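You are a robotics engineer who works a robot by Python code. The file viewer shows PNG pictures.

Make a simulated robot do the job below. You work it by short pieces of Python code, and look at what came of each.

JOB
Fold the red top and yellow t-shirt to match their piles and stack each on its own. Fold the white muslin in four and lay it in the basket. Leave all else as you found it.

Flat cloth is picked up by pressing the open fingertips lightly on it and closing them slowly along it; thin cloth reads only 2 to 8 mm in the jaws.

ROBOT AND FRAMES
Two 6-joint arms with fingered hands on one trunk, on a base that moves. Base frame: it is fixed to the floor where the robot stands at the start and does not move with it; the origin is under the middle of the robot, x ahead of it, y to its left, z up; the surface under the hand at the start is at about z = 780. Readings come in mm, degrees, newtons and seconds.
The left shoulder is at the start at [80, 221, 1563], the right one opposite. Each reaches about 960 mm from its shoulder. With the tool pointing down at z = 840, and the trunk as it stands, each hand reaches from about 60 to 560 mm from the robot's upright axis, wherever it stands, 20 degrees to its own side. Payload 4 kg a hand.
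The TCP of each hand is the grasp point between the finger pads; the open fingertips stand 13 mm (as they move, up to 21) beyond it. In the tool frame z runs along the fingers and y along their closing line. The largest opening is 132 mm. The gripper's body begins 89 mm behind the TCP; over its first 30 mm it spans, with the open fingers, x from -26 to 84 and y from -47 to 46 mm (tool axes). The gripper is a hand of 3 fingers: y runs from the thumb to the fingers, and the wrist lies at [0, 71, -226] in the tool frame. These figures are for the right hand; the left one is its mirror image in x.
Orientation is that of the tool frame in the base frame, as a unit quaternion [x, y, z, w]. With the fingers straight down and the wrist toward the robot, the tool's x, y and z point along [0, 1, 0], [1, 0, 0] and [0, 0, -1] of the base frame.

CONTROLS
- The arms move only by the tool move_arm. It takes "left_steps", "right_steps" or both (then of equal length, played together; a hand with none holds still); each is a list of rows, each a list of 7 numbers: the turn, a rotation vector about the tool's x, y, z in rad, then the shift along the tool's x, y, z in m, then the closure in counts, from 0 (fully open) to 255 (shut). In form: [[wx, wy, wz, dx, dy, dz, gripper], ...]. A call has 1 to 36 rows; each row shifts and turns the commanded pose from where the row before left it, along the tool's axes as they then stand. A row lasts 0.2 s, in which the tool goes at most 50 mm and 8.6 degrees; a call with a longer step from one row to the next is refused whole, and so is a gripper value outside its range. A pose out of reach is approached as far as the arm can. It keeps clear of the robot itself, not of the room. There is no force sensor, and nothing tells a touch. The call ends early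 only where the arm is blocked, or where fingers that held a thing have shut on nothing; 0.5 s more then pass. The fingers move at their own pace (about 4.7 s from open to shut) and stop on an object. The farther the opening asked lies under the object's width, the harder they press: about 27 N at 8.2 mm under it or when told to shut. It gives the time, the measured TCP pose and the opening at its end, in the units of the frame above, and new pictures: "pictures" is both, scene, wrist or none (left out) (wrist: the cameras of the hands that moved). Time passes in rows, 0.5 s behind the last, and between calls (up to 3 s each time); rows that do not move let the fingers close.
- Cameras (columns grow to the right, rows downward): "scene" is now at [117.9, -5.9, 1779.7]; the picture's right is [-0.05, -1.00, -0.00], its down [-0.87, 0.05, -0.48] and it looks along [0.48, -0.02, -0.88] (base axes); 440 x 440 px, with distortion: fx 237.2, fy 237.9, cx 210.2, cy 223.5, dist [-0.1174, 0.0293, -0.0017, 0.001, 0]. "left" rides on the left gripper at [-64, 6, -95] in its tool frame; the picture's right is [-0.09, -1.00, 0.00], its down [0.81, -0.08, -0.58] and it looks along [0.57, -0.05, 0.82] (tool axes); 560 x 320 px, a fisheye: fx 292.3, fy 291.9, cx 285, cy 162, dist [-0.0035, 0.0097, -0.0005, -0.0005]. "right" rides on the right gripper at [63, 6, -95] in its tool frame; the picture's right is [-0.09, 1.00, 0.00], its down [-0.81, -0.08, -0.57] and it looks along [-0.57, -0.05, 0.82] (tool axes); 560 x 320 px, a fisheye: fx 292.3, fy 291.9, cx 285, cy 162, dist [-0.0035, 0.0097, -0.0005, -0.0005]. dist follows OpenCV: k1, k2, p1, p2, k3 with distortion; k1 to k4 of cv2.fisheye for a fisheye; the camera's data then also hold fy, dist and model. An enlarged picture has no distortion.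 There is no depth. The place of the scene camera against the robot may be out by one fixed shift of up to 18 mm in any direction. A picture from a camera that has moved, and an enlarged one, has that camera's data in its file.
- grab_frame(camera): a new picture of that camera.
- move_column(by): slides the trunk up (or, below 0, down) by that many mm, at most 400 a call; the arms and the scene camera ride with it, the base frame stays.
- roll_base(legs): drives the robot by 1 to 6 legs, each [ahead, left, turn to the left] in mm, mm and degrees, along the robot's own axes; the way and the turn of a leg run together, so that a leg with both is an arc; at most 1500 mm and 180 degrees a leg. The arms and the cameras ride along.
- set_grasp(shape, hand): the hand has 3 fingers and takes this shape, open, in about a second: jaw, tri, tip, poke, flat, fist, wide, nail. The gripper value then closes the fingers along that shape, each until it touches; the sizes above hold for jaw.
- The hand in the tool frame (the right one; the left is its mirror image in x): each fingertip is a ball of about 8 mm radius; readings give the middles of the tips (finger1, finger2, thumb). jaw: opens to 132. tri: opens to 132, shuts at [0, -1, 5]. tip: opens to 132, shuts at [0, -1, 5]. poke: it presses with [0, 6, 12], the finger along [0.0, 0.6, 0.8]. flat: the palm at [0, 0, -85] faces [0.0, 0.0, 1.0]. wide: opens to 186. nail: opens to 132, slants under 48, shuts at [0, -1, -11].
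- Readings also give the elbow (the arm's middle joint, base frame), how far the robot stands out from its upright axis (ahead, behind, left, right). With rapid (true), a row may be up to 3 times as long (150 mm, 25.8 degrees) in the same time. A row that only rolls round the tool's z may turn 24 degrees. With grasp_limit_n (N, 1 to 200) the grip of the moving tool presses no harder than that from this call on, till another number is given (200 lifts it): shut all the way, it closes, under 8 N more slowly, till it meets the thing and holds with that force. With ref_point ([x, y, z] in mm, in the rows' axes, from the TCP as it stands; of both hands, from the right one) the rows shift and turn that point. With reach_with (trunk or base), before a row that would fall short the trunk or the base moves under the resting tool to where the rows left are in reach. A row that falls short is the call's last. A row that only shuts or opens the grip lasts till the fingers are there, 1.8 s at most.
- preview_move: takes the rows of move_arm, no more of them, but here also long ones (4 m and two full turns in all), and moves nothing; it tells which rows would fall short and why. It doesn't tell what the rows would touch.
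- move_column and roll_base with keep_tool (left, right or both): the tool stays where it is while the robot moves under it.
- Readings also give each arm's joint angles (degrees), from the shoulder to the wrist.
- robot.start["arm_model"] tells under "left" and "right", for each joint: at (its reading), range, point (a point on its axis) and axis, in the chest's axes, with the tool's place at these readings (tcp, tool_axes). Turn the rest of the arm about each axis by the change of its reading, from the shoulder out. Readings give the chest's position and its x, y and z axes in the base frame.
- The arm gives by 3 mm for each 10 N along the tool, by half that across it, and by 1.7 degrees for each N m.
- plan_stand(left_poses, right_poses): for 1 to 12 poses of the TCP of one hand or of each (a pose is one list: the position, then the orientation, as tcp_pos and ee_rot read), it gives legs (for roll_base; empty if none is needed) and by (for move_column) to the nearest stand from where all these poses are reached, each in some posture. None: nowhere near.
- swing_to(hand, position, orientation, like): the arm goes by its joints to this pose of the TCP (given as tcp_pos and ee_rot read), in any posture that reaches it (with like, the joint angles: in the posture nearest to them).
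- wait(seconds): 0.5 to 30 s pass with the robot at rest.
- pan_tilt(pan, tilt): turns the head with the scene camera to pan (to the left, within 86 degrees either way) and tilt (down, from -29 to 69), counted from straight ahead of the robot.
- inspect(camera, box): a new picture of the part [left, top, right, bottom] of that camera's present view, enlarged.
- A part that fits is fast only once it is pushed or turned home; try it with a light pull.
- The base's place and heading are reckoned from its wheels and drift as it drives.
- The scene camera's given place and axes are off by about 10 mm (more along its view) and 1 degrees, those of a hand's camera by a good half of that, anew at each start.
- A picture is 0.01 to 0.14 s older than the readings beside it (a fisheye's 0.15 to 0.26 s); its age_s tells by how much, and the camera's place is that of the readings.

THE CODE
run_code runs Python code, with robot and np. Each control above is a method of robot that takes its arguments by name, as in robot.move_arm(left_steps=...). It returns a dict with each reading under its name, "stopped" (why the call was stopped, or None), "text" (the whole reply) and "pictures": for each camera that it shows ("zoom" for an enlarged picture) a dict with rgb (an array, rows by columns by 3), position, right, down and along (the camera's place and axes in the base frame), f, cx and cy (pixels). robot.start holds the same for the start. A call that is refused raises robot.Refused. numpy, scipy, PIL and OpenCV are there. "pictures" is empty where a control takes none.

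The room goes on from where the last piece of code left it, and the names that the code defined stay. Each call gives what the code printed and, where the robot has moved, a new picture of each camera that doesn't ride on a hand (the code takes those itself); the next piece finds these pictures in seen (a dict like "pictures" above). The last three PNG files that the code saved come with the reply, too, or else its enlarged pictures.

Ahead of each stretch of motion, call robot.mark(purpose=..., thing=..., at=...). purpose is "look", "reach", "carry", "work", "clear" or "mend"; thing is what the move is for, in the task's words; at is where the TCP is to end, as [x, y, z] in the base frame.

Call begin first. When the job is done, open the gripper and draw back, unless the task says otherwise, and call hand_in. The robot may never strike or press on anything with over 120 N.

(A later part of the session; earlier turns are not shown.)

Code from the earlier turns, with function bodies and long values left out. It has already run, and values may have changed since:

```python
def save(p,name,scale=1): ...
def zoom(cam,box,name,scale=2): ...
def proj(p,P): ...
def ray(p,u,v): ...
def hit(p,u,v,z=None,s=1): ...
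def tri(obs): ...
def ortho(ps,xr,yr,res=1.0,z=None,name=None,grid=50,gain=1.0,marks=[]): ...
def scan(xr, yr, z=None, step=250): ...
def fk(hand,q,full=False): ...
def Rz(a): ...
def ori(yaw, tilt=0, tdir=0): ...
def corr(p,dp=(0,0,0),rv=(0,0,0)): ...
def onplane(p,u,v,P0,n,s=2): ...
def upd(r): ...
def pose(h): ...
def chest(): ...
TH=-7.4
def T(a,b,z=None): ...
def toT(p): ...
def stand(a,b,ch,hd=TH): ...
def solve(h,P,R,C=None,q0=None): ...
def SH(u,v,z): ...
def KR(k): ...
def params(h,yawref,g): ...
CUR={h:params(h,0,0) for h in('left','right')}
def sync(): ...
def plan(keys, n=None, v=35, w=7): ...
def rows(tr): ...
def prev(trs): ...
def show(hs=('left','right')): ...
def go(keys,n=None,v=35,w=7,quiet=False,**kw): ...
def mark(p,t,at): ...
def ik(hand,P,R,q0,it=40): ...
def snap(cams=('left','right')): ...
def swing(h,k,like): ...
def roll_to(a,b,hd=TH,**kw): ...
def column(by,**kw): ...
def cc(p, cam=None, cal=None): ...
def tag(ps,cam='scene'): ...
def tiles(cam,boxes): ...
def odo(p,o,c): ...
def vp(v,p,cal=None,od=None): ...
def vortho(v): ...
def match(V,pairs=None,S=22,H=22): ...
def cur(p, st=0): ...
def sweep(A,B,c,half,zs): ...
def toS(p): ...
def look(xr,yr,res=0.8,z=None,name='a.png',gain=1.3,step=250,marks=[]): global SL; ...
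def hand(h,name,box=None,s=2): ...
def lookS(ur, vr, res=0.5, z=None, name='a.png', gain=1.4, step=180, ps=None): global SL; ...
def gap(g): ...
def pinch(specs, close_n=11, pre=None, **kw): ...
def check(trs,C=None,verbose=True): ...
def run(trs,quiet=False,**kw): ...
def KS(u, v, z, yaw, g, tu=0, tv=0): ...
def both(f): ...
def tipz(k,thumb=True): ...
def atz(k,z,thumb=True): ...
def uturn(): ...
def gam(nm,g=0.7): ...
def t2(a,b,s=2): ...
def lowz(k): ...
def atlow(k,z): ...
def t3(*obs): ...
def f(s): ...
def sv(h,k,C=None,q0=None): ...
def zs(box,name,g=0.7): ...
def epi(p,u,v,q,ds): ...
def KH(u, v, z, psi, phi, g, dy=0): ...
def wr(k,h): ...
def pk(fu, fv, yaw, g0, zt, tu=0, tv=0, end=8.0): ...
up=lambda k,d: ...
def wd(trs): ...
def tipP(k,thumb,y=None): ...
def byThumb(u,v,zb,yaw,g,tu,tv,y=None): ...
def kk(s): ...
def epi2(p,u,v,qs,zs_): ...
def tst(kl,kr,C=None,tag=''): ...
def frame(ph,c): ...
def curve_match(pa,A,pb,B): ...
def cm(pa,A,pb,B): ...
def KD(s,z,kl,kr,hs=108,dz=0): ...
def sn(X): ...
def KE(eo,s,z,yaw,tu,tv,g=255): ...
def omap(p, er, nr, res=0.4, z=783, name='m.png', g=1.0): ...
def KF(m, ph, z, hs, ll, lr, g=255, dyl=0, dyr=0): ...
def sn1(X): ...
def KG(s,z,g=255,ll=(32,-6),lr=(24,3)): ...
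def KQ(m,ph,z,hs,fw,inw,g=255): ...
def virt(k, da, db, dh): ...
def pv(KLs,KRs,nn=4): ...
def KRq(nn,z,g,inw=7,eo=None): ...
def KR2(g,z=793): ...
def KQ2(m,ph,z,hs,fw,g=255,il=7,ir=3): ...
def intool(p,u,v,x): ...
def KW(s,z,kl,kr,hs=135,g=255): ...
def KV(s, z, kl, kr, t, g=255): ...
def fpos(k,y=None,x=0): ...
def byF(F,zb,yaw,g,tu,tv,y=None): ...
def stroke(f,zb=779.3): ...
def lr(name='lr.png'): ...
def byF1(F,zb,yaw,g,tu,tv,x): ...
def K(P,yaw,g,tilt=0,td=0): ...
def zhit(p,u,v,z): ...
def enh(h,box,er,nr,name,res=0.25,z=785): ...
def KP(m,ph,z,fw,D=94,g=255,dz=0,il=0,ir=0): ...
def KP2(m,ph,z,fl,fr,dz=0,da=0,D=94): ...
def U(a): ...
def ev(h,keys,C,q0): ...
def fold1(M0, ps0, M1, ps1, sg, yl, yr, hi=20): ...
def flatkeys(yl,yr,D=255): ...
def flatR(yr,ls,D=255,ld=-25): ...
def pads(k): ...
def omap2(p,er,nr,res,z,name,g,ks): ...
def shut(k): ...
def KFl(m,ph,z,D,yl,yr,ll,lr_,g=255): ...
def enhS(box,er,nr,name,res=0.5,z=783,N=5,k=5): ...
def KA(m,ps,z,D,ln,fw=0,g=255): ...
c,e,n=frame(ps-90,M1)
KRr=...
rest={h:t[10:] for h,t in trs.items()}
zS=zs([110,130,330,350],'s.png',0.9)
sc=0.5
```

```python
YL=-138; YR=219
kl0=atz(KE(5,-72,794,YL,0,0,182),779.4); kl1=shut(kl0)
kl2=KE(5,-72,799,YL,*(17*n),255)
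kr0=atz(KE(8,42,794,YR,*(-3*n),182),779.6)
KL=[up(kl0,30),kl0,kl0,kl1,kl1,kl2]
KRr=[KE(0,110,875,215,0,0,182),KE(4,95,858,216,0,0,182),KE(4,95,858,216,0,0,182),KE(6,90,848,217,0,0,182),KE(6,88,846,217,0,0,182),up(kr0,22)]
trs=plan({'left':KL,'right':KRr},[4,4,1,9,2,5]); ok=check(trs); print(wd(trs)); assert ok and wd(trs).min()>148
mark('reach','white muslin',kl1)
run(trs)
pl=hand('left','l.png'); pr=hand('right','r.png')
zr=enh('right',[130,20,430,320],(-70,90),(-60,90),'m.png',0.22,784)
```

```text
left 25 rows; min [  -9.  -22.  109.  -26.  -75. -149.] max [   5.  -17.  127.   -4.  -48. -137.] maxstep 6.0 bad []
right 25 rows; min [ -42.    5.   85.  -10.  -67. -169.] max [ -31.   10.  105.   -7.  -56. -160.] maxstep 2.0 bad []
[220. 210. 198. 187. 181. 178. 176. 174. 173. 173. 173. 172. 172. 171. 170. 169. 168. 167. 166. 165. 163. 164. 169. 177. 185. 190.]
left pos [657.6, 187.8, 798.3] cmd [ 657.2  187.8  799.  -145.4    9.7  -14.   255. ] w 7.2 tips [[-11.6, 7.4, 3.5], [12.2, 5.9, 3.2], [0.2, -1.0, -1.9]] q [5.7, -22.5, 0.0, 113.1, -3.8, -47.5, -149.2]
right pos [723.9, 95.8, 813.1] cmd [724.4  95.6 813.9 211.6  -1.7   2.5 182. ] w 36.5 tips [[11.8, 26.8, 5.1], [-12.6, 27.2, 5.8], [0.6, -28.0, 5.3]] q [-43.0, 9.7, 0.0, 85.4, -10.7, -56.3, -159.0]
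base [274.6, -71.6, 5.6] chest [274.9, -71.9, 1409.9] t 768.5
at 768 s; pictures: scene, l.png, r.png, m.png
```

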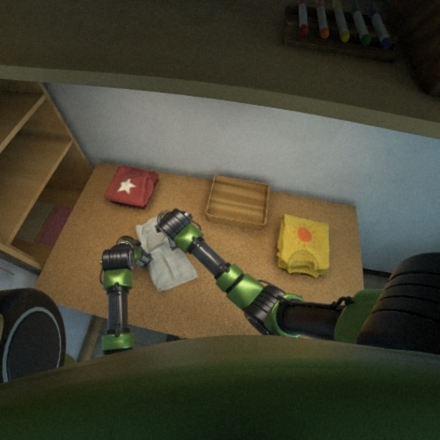

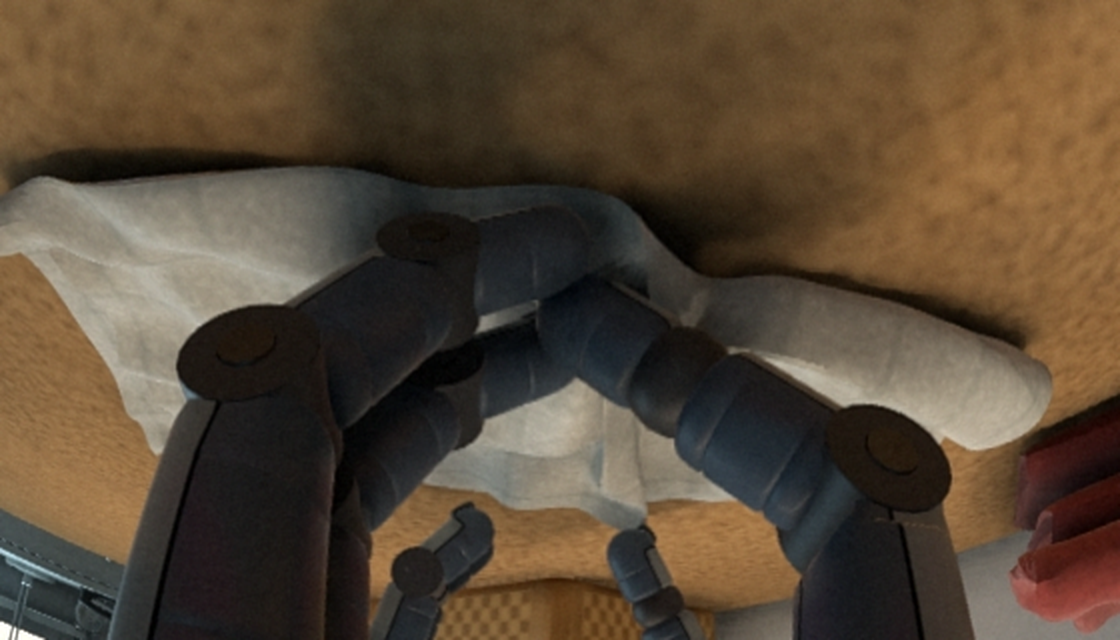

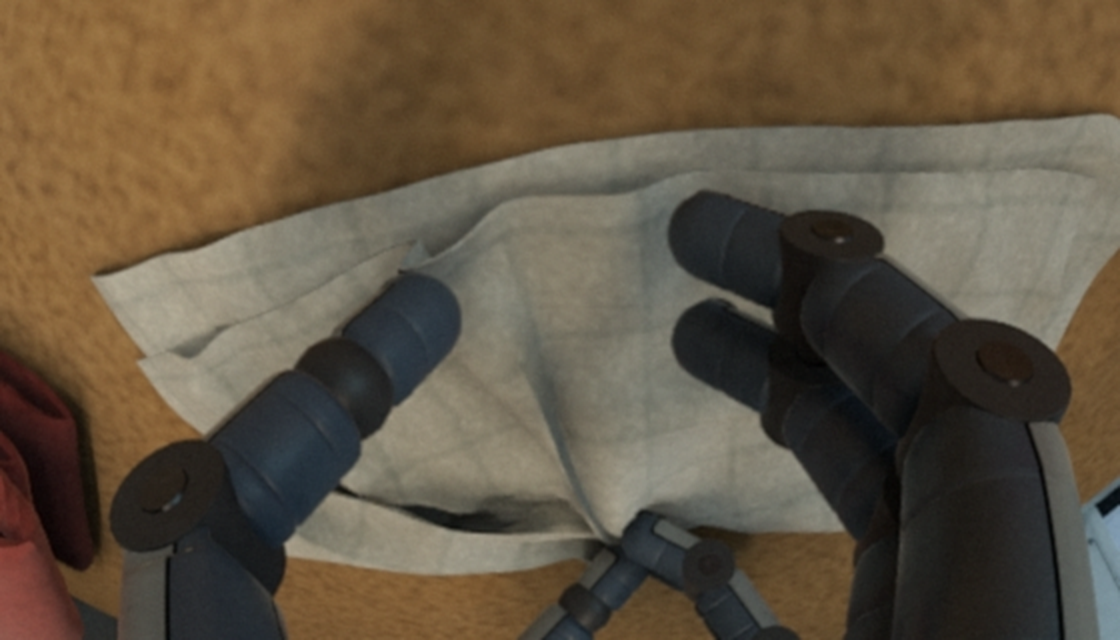

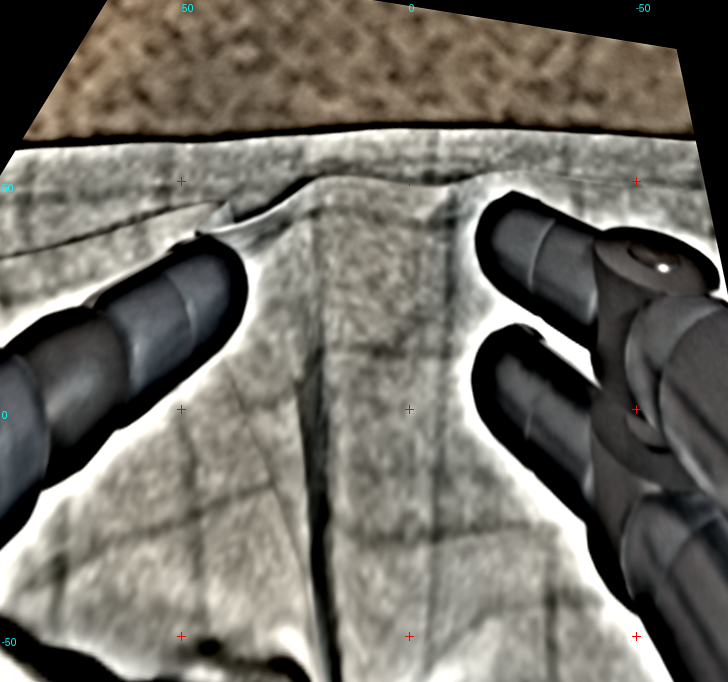

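```python
kr0=atz(KE(-2,35,794,YR,*(-2*n),182),780.0); kr1=atz(KE(-17,6,794,YR,*(-2*n),182),780.0)
kr2=atz(KE(-6,41,794,YR,*(-2*n),182),780.0)
l0=CUR['left'].copy(); l1=KE(5,-72,799,YL,*(20*n),255)
KRr=[kr0,kr1,up(kr1,14),up(kr2,16)]; KL=[l1,l1,l1,KE(5,-72,799,YL,*(12*n),255)]
trs=plan({'left':KL,'right':KRr},[4,7,2,4]); ok=check(trs); print(wd(trs)); assert ok and wd(trs).min()>148
mark('work','white muslin',kr1)
run(trs)
pl=hand('left','l.png'); pr=hand('right','r.png')
zr=enh('right',[130,20,430,320],(-80,80),(-60,90),'m.png',0.22,784)
```

```text
left 17 rows; min [   1.  -22.  112.  -12.  -52. -152.] max [   8.  -21.  113.    1.  -46. -144.] maxstep 4.0 bad []
right 17 rows; min [ -48.    8.   82.  -15.  -57. -160.] max [ -42.   10.   86.  -10.  -53. -152.] maxstep 2.0 bad []
[190. 190. 190. 190. 189. 186. 181. 176. 171. 166. 162. 161. 162. 162. 163. 164. 164. 165.]
left pos [657.2, 187.9, 798.7] cmd [ 657.2  187.8  799.  -145.4    6.8   -9.9  255. ] w 4.9 tips [[-11.6, 7.4, 3.5], [12.2, 5.9, 3.2], [0.2, -1.3, -1.1]] q [1.5, -21.4, 0.0, 113.2, -11.4, -51.5, -144.6]
right pos [711.5, 88.3, 807.5] cmd [712.3  88.5 808.2 211.6  -1.1   1.6 182. ] w 37.0 tips [[11.8, 26.8, 5.1], [-12.3, 26.5, 4.9], [0.6, -28.0, 5.3]] q [-43.9, 7.6, 0.0, 87.2, -11.9, -56.2, -158.0]
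base [274.5, -71.6, 5.6] chest [275.0, -72.0, 1410.0] t 772.4
at 772 s; pictures: scene, l.png, r.png, m.png
```

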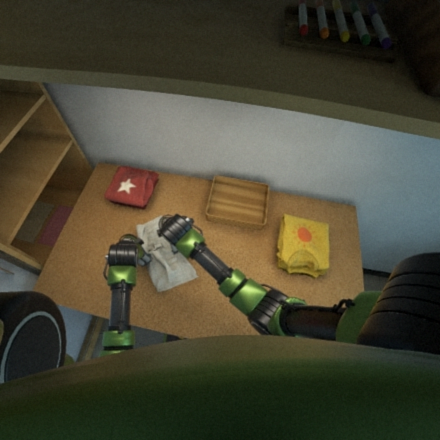

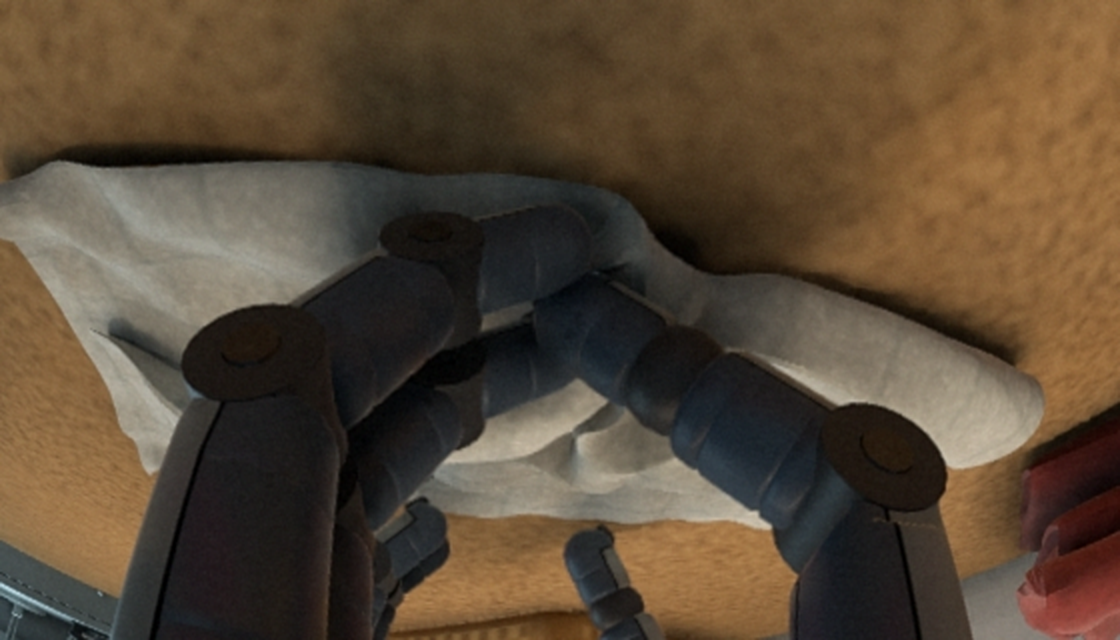

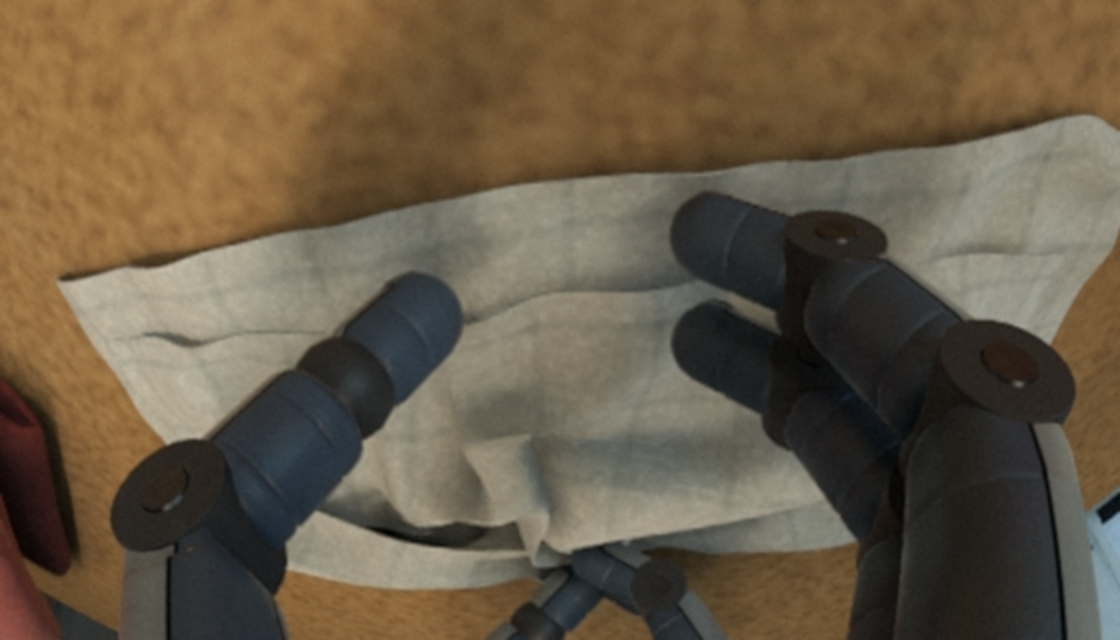

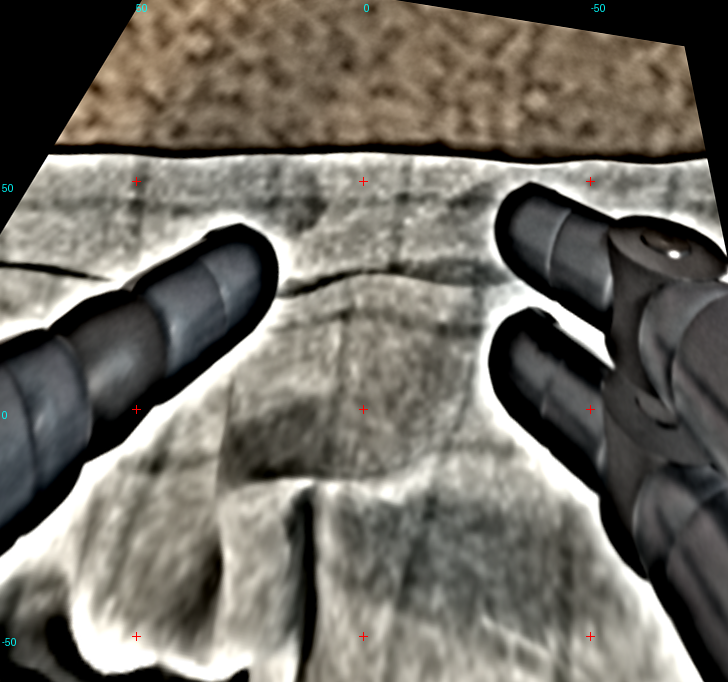

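```python
kr0=atz(KE(-9,47.5,794,222,0,0,182),779.0); kr1=shut(kr0)
l0=CUR['left'].copy()
KRr=[up(kr0,6),kr0,kr0,kr1,kr1,KE(-8,46,818,222,*(-2*n),255)]
KL=[l0,l0,l0,l0,l0,KE(4,-72,818,YL,*(9*n),255)]
trs=plan({'left':KL,'right':KRr},[2,2,1,9,2,4]); ok=check(trs); print(wd(trs)); assert ok and wd(trs).min()>148
mark('reach','white muslin',kr1)
run(trs)
pl=hand('left','l.png'); pr=hand('right','r.png')
zS=zs([135,200,210,305],'s.png',1.0)
```

```text
left 20 rows; min [  -1.  -21.  113.  -15.  -57. -144.] max [   1.  -20.  116.  -12.  -52. -143.] maxstep 2.0 bad []
right 20 rows; min [ -43.    7.   84.  -11.  -57. -164.] max [ -42.    8.   89.   -8.  -53. -159.] maxstep 2.0 bad []
[165. 166. 167. 167. 167. 167. 167. 167. 167. 167. 167. 167. 167. 167. 167. 167. 167. 166. 165. 163. 162.]
left pos [656.3, 187.4, 817.4] cmd [ 656.4  187.2  818.  -145.4    5.1   -7.4  255. ] w 4.9 tips [[-11.6, 7.4, 3.5], [12.2, 5.9, 3.2], [0.2, -1.3, -1.1]] q [-0.8, -20.9, 0.0, 116.3, -14.8, -56.7, -143.2]
right pos [712.9, 83.5, 816.6] cmd [713.5  83.3 818.  214.6  -1.1   1.6 255. ] w 5.1 tips [[13.0, 1.9, 1.2], [-11.7, 8.0, 3.5], [-0.9, -1.6, -0.4]] q [-42.8, 7.0, 0.0, 89.4, -8.6, -57.0, -163.4]
base [274.6, -71.6, 5.6] chest [275.0, -71.9, 1409.9] t 778.3
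at 778 s; pictures: scene, l.png, r.png, s.png
```

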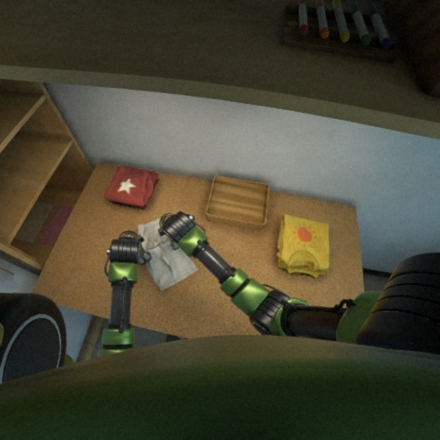

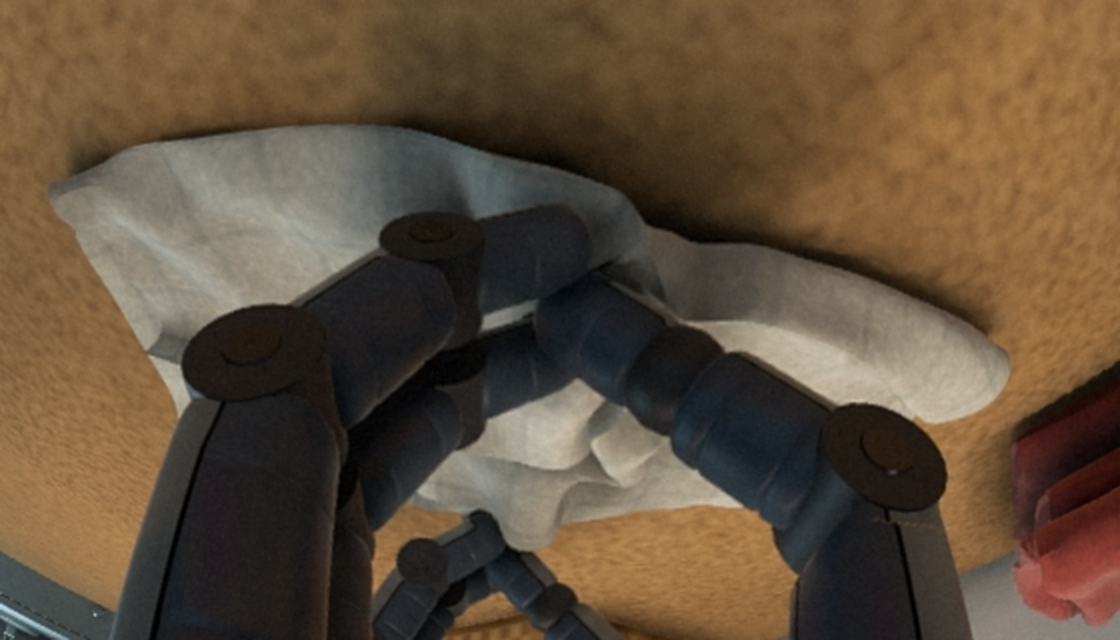

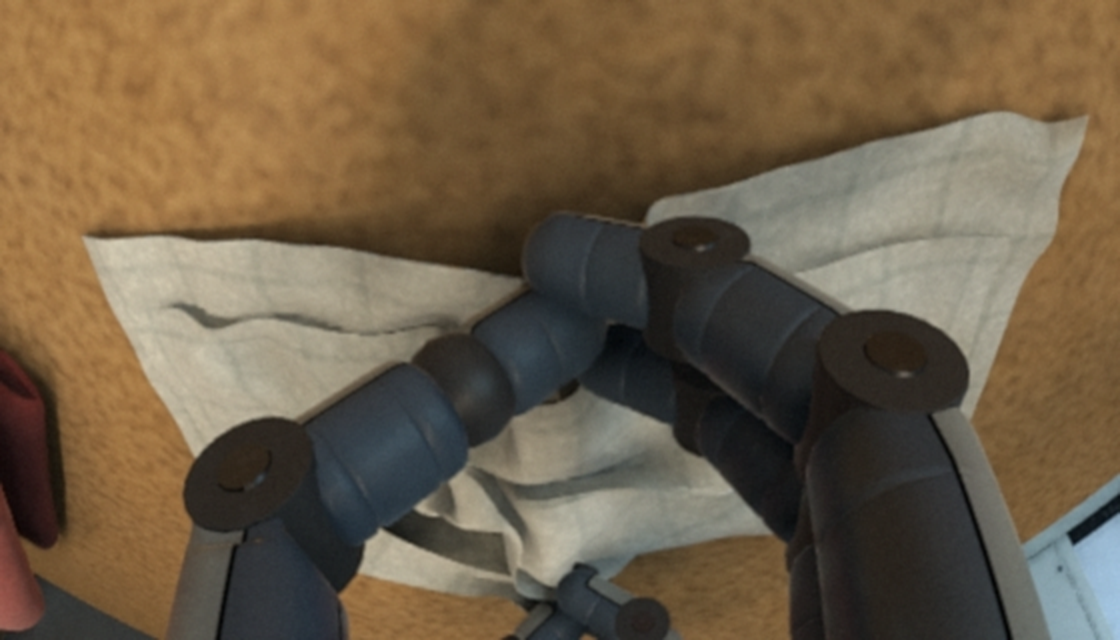

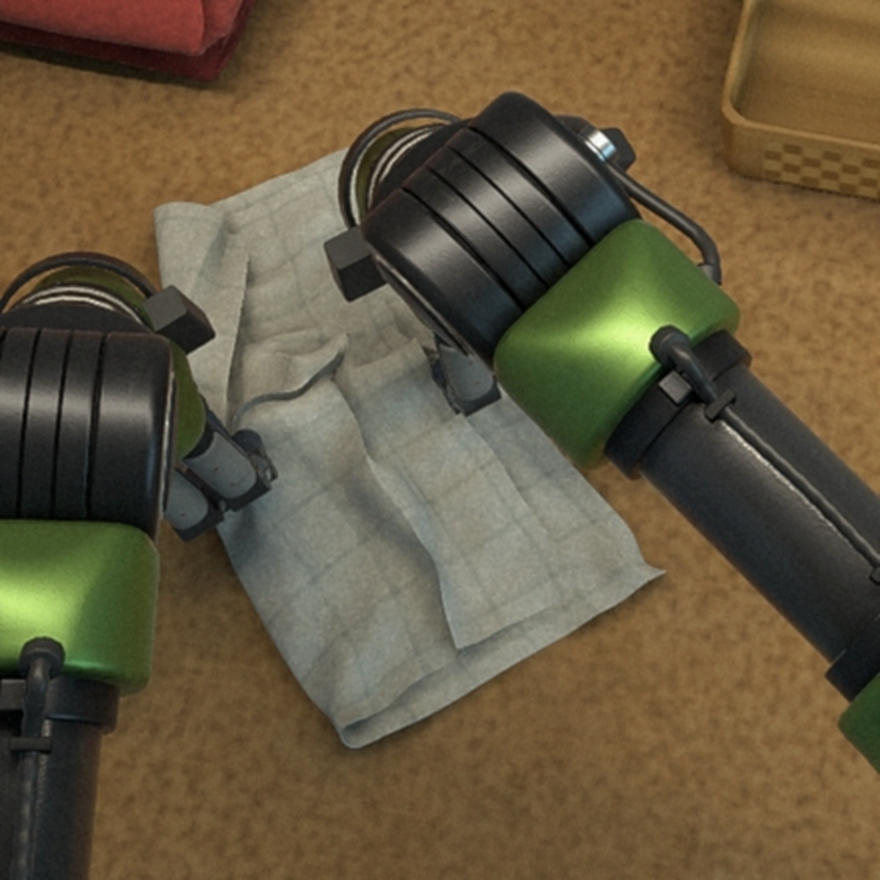

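```python
def KP3(m,ph,z,fw,D=125,g=255,dz=0,il=7,ir=2):
    m=np.array(m,float); ee=U(ph); nn_=U(ph-90)
    return KS(*(m-D/2*nn_),z,ph-180,g,*(fw*ee+il*nn_)),KS(*(m+D/2*nn_),z+dz,ph+180,g,*(fw*ee-ir*nn_))
m0=(toS(CUR['left'])+toS(CUR['right']))/2; print(m0,np.degrees(np.arctan2(*(toS(CUR['right'])-toS(CUR['left']))[::-1]))+90)
ks=[KP3(m0,37,875,2,122),KP3(m0+[3,-3],36,940,5,125),KP3(m0+[25,-30],30,976,9,126)]
trs=plan({'left':[k[0] for k in ks],'right':[k[1] for k in ks]},[5,5,5]); ok=check(trs); print(wd(trs)); assert ok and wd(trs).min()>148
mark('work','white muslin',ks[-1][1])
run(trs)
pl=hand('left','l.png'); pr=hand('right','r.png')
zS=zs([125,170,235,290],'s.png',1.0)
```

```text
[661.8  222.35] 36.183695580381375
left 15 rows; min [  -8.  -21.  116.  -15.  -74. -154.] max [  -1.  -16.  137.  -13.  -57. -143.] maxstep 2.0 bad []
right 15 rows; min [ -43.    5.   89.  -17.  -75. -164.] max [ -41.    8.  116.   -8.  -57. -158.] maxstep 2.0 bad []
[162. 161. 160. 159. 158. 157. 157. 157. 158. 159. 160. 161. 161. 160. 160. 160.]
left pos [681.6, 160.3, 975.7] cmd [ 681.6  160.5  976.  -157.4   11.    -3.   255. ] w 4.6 tips [[-12.3, 5.7, 2.6], [12.2, 4.7, 3.3], [0.2, -1.3, -1.1]] q [-8.4, -16.3, 0.0, 137.9, -14.8, -74.1, -154.3]
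right pos [729.4, 44.2, 974.6] cmd [730.1  44.1 976.  202.6   7.5   5.3 255. ] w 5.1 tips [[13.0, 1.9, 1.2], [-11.9, 7.2, 3.7], [-0.9, -1.6, -0.4]] q [-41.6, 5.1, 0.0, 116.5, -17.6, -75.6, -157.6]
base [274.5, -71.6, 5.6] chest [275.0, -72.1, 1410.0] t 781.9
at 783 s; pictures: scene, l.png, r.png, s.png
```

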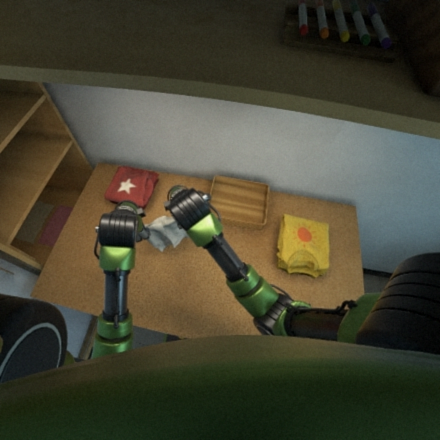

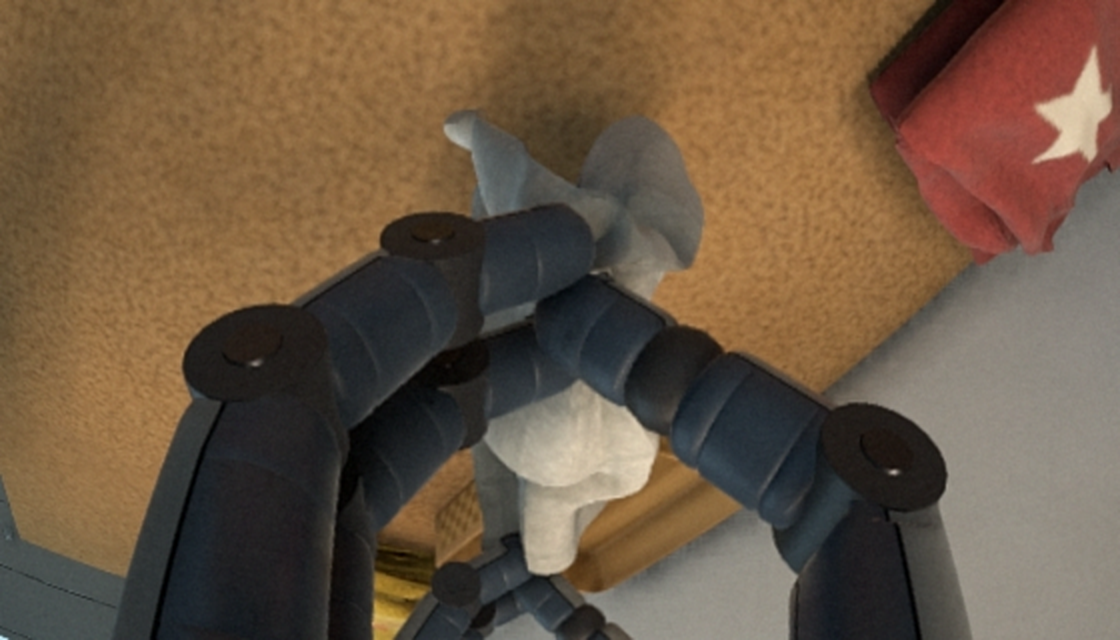

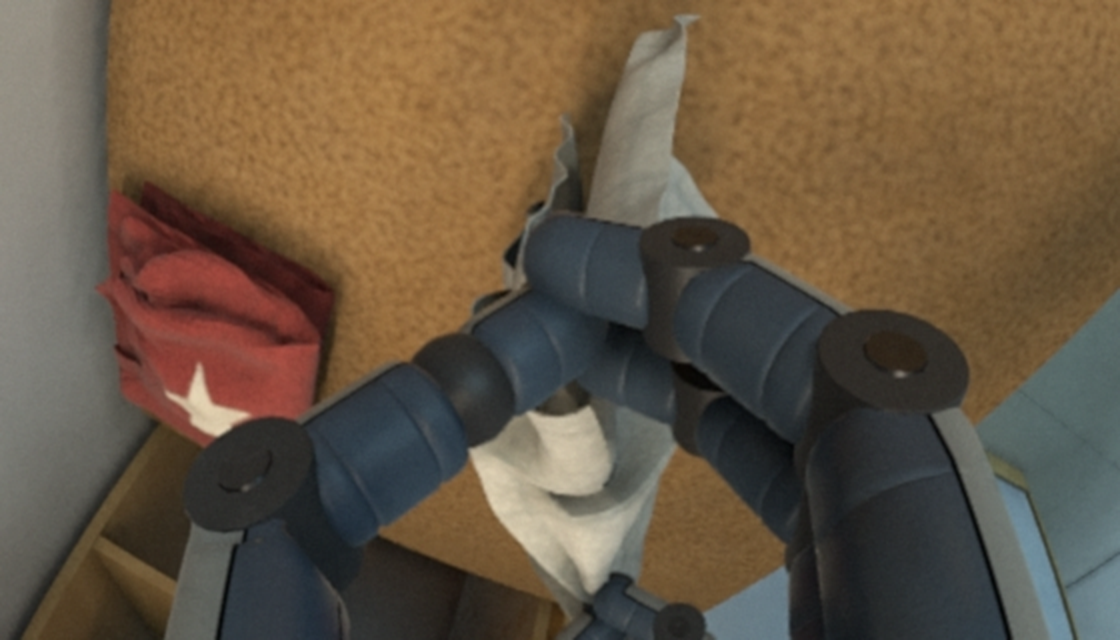

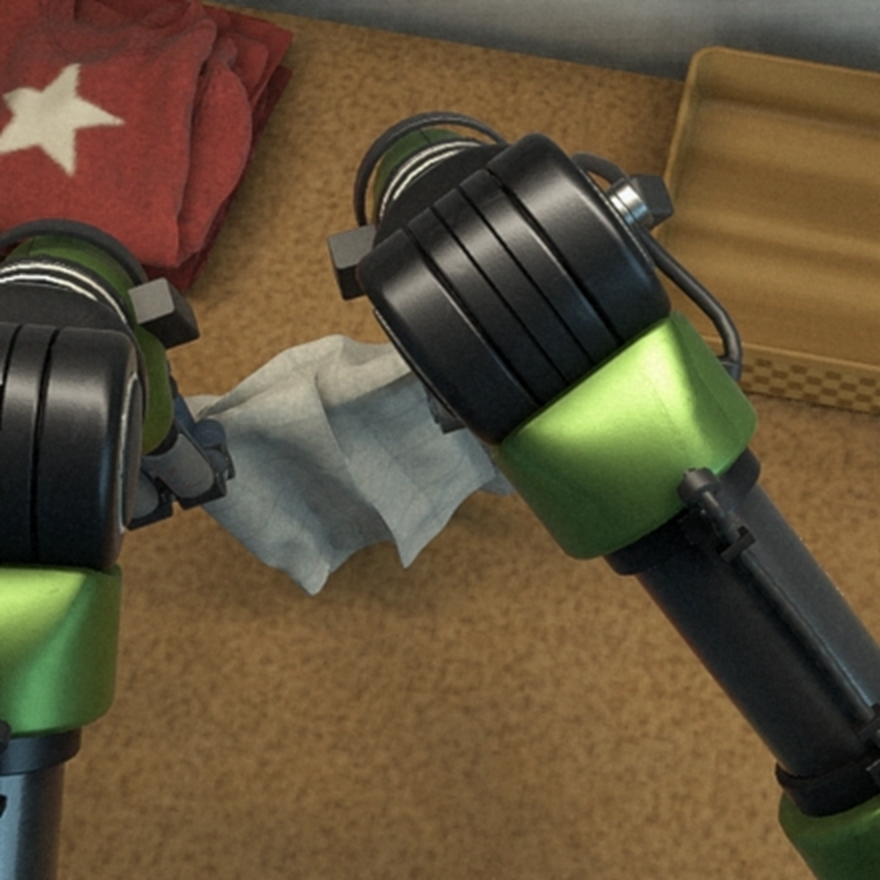

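```python
zS=zs([145,205,195,255],'s.png',1.0)
zr=hand('right','r.png',[190,0,400,320],1); gam('r.png',0.8)
zl=hand('left','l.png',[190,30,390,320],1); gam('l.png',0.8); lr()
```

```text
at 783 s; pictures: r.png, l.png, lr.png
```

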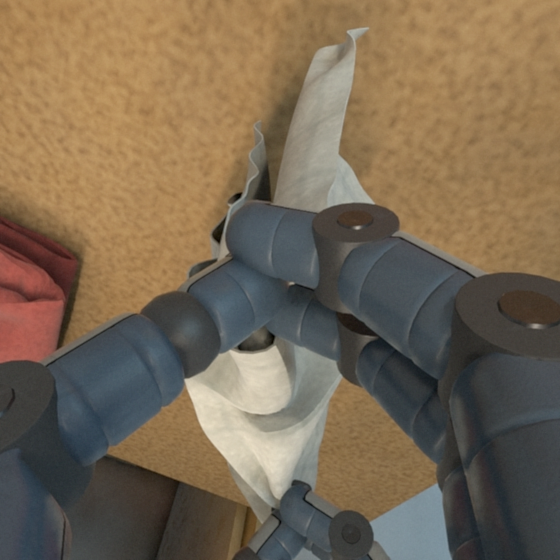

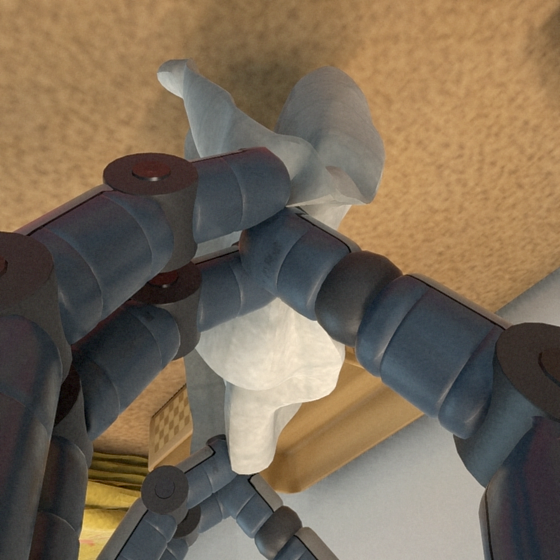

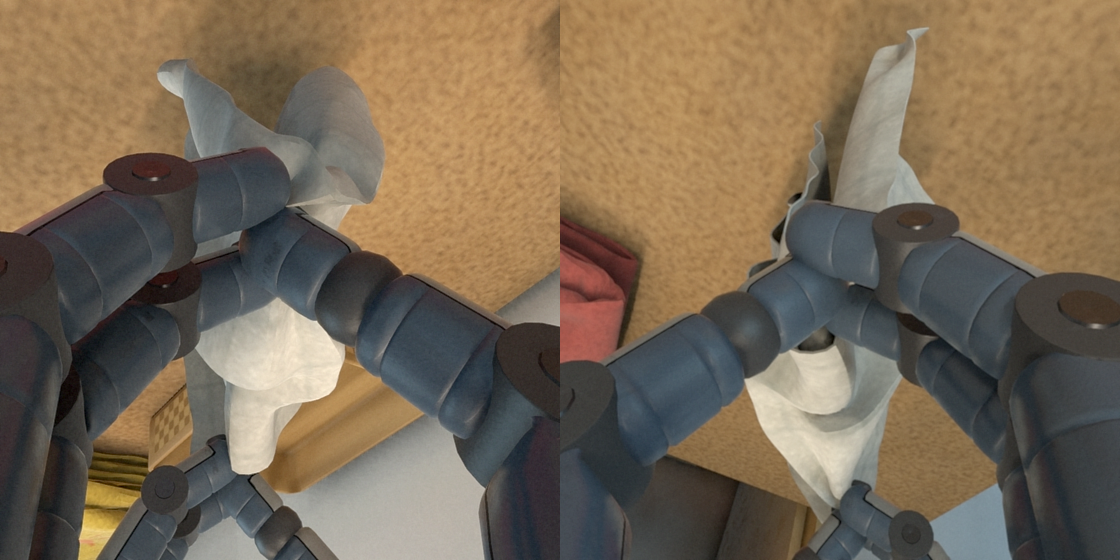

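```python
bc=-50
ks=[KP3((730,85),15,976,12,124),KP3((770,bc+14),3,970,15,124),KP3((828,bc),0,938,18,124),KP3((872,bc),0,885,21,124),KP3((916,bc),0,848,24,124),KP3((956,bc),0,823,27,124),KP3((985,bc),0,811,28,124)]
trs=plan({'left':[k[0] for k in ks],'right':[k[1] for k in ks]},[5,5,4,4,4,4,4]); ok=check(trs); print(wd(trs).min(),lowz(ks[-1][0])); assert ok and wd(trs).min()>148
# clearance of the hands over the near rim
cl=[]
for h in trs:
    for k in trs[h][14:]:
        R=KR(k)
        for p in[(0,50,-46),(0,46,-89),(0,46,-138),(0,30,-20),(0,121,-226)]:
            X=k[:3]+R@np.array(p); a_=toS(X)[0]
            if 805<a_<840: cl.append(X[2]-834)
print(min(cl))
mark('carry','white muslin',ks[-1][1])
run(trs)
pl=hand('left','l.png'); pr=hand('right','r.png')
zS=zs([190,160,290,260],'s.png',1.0)
```

```text
left 30 rows; min [ -38.  -16.   45.  -60.  -74. -154.] max [  -8.   29.  137.  -15.  -14. -108.] maxstep 5.0 bad []
right 30 rows; min [ -41.  -13.   77.  -38.  -76. -158.] max [  -2.    8.  132.  -17.  -22. -137.] maxstep 4.0 bad []
155.0 793.4699240280916
53.860836512930405
left pos [979.9, -114.5, 809.8] cmd [ 978.3 -115.   811.  -187.4   26.9  -10.5  255. ] w 4.0 tips [[-12.3, 5.7, 2.6], [11.7, 3.0, 2.1], [0.1, -0.2, -1.7]] q [-30.4, 28.0, 0.0, 47.7, -57.0, -14.1, -111.7]
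right pos [961.7, -238.2, 810.1] cmd [ 962.4 -237.9  811.   172.6   28.    -1.6  255. ] w 4.0 tips [[12.9, 1.3, 1.9], [-12.0, 8.5, 3.9], [0.4, -1.0, -0.6]] q [-2.6, 7.0, 0.0, 78.5, -37.0, -22.2, -137.4]
base [274.5, -71.6, 5.6] chest [276.9, -73.7, 1410.0] t 789.8
at 790 s; pictures: scene, l.png, r.png, s.png
```

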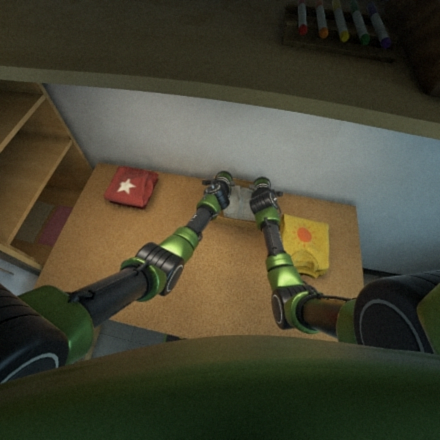

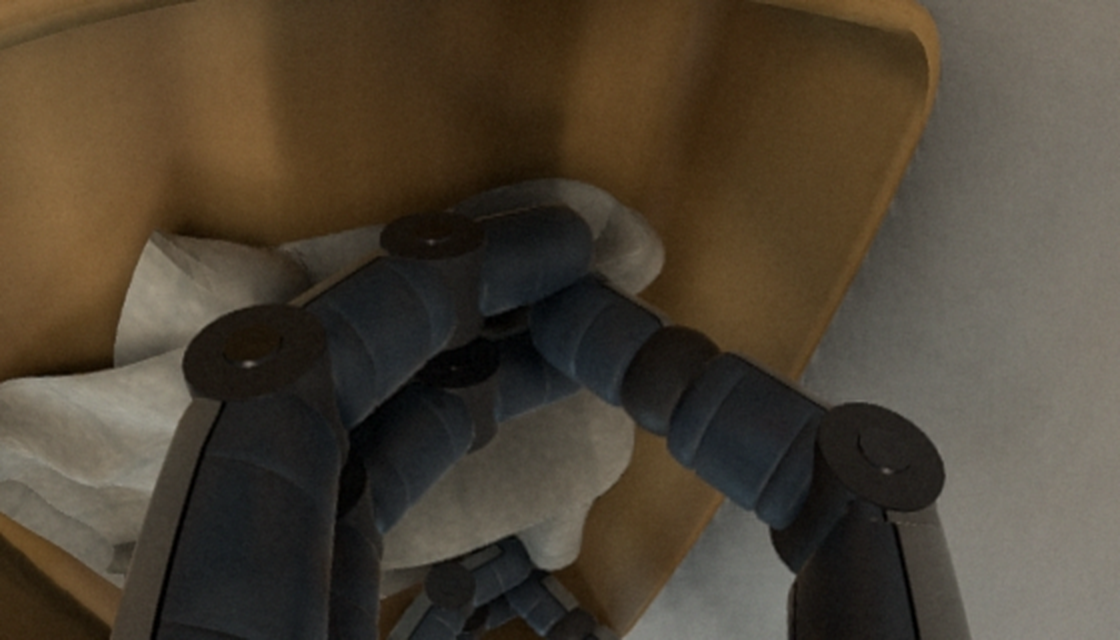

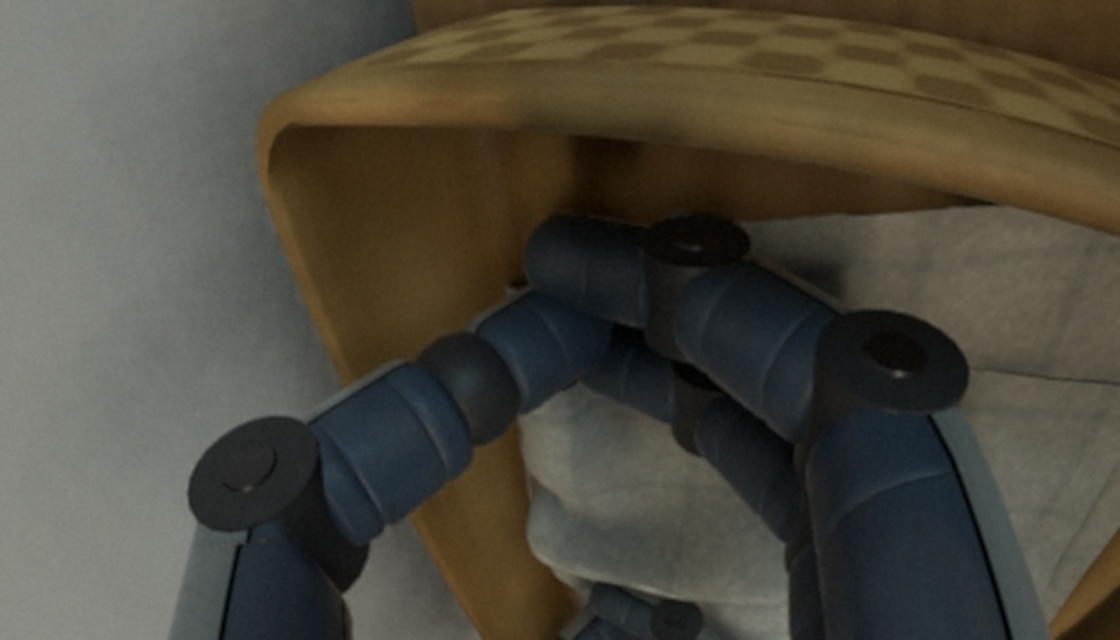

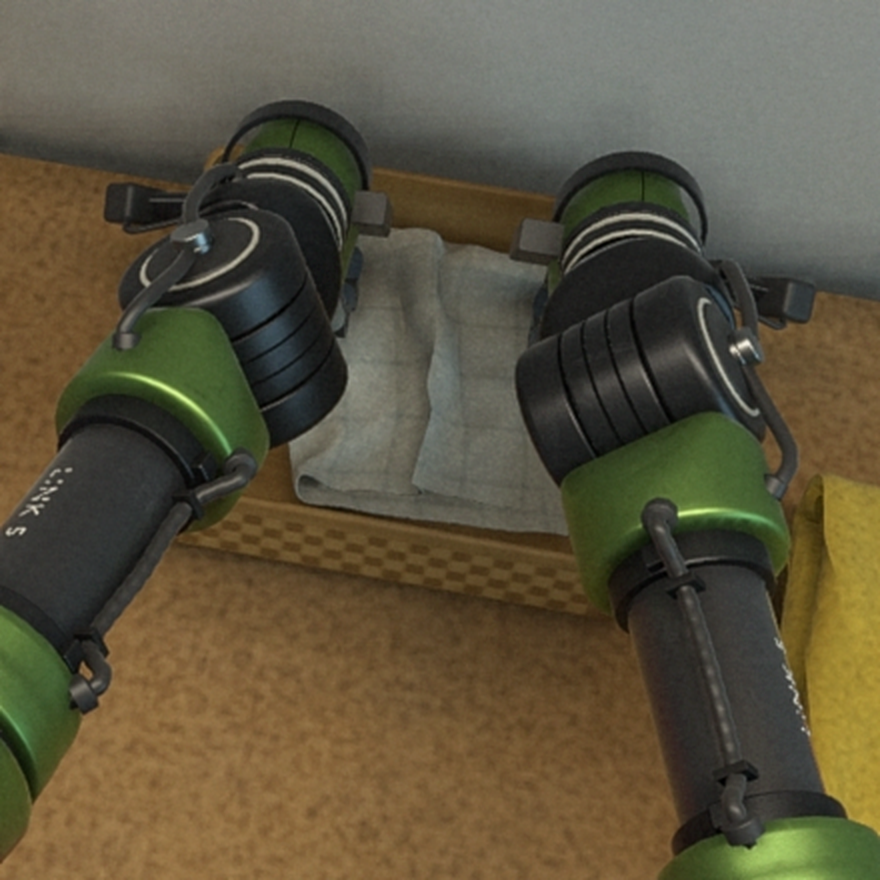

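```python
k1=KP3((977,bc),0,815,28,124,208)
k2=KP3((962,bc),0,862,26,128,200)
k3=(KS(880,110,935,-180,200,22,-4),KS(880,-215,945,180,200,22,0))
ks=[k1,k2,k3]
trs=plan({'left':[k[0] for k in ks],'right':[k[1] for k in ks]},[5,3,6]); ok=check(trs); print(wd(trs).min(),[round(lowz(k)) for k in trs['left']]); assert ok and wd(trs).min()>148
mark('clear','white muslin',k3[1])
run(trs)
pl=hand('left','l.png'); pr=hand('right','r.png')
zS=zs([202,170,274,242],'s.png',0.9)
```

```text
left 14 rows; min [ -31.    8.   46.  -59.  -47. -167.] max [ -23.   29.  100.   -8.  -14. -110.] maxstep 11.0 bad []
right 14 rows; min [  -3.   -7.   77.  -38.  -50. -172.] max [   8.    8.  119.   -7.  -22. -137.] maxstep 6.0 bad [(12, 0, 112, -46, -169), (13, 2, 116, -48, -172), (14, 7, 119, -50, -172)]
155.0 [793, 793, 792, 791, 791, 792, 801, 820, 838, 853, 868, 882, 895, 905, 913]
Traceback (most recent call last):
  File "code321", line 6, in <module>
    trs=plan({'left':[k[0] for k in ks],'right':[k[1] for k in ks]},[5,3,6]); ok=check(trs); print(wd(trs).min(),[round(lowz(k)) for k in trs['left']]); assert ok and wd(trs).min()>148
                                                                                                                                                                ^^^^^^^^^^^^^^^^^^^^^^^^
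AssertionError
at 790 s; pictures: none, as the robot has not moved
```

```python
k3=(KS(885,110,935,-174,200,22,-4),KS(890,-205,945,166,200,22,0))
ks=[k1,k2,k3]
trs=plan({'left':[k[0] for k in ks],'right':[k[1] for k in ks]},[5,3,6]); ok=check(trs); assert ok and wd(trs).min()>148
mark('clear','white muslin',k3[1])
run(trs)
pl=hand('left','l.png'); pr=hand('right','r.png')
zS=zs([202,170,274,242],'s.png',0.9)
```

```text
left 14 rows; min [ -31.    9.   46.  -59.  -48. -158.] max [ -24.   29.   99.  -14.  -14. -110.] maxstep 11.0 bad []
right 14 rows; min [  -3.   -5.   77.  -38.  -54. -153.] max [   5.    8.  117.  -20.  -22. -137.] maxstep 5.0 bad []
left pos [892.3, -4.2, 934.6] cmd [ 891.8   -4.9  935.  -181.4   21.3   -6.8  200. ] w 27.7 tips [[-11.3, 22.2, 4.9], [11.3, 22.1, 4.8], [0.3, -24.1, 4.2]] q [-23.5, 8.9, 0.0, 99.6, -14.1, -48.0, -157.7]
right pos [855.7, -318.4, 943.0] cmd [ 856.2 -317.9  945.   158.6   21.8   -2.8  200. ] w 27.6 tips [[12.1, 22.2, 5.0], [-11.7, 21.6, 5.2], [0.2, -22.7, 4.2]] q [5.4, -5.3, 0.0, 117.6, -19.4, -53.5, -153.4]
base [274.5, -71.6, 5.6] chest [276.1, -73.5, 1410.0] t 793.2
at 793 s; pictures: scene, l.png, r.png, s.png
```

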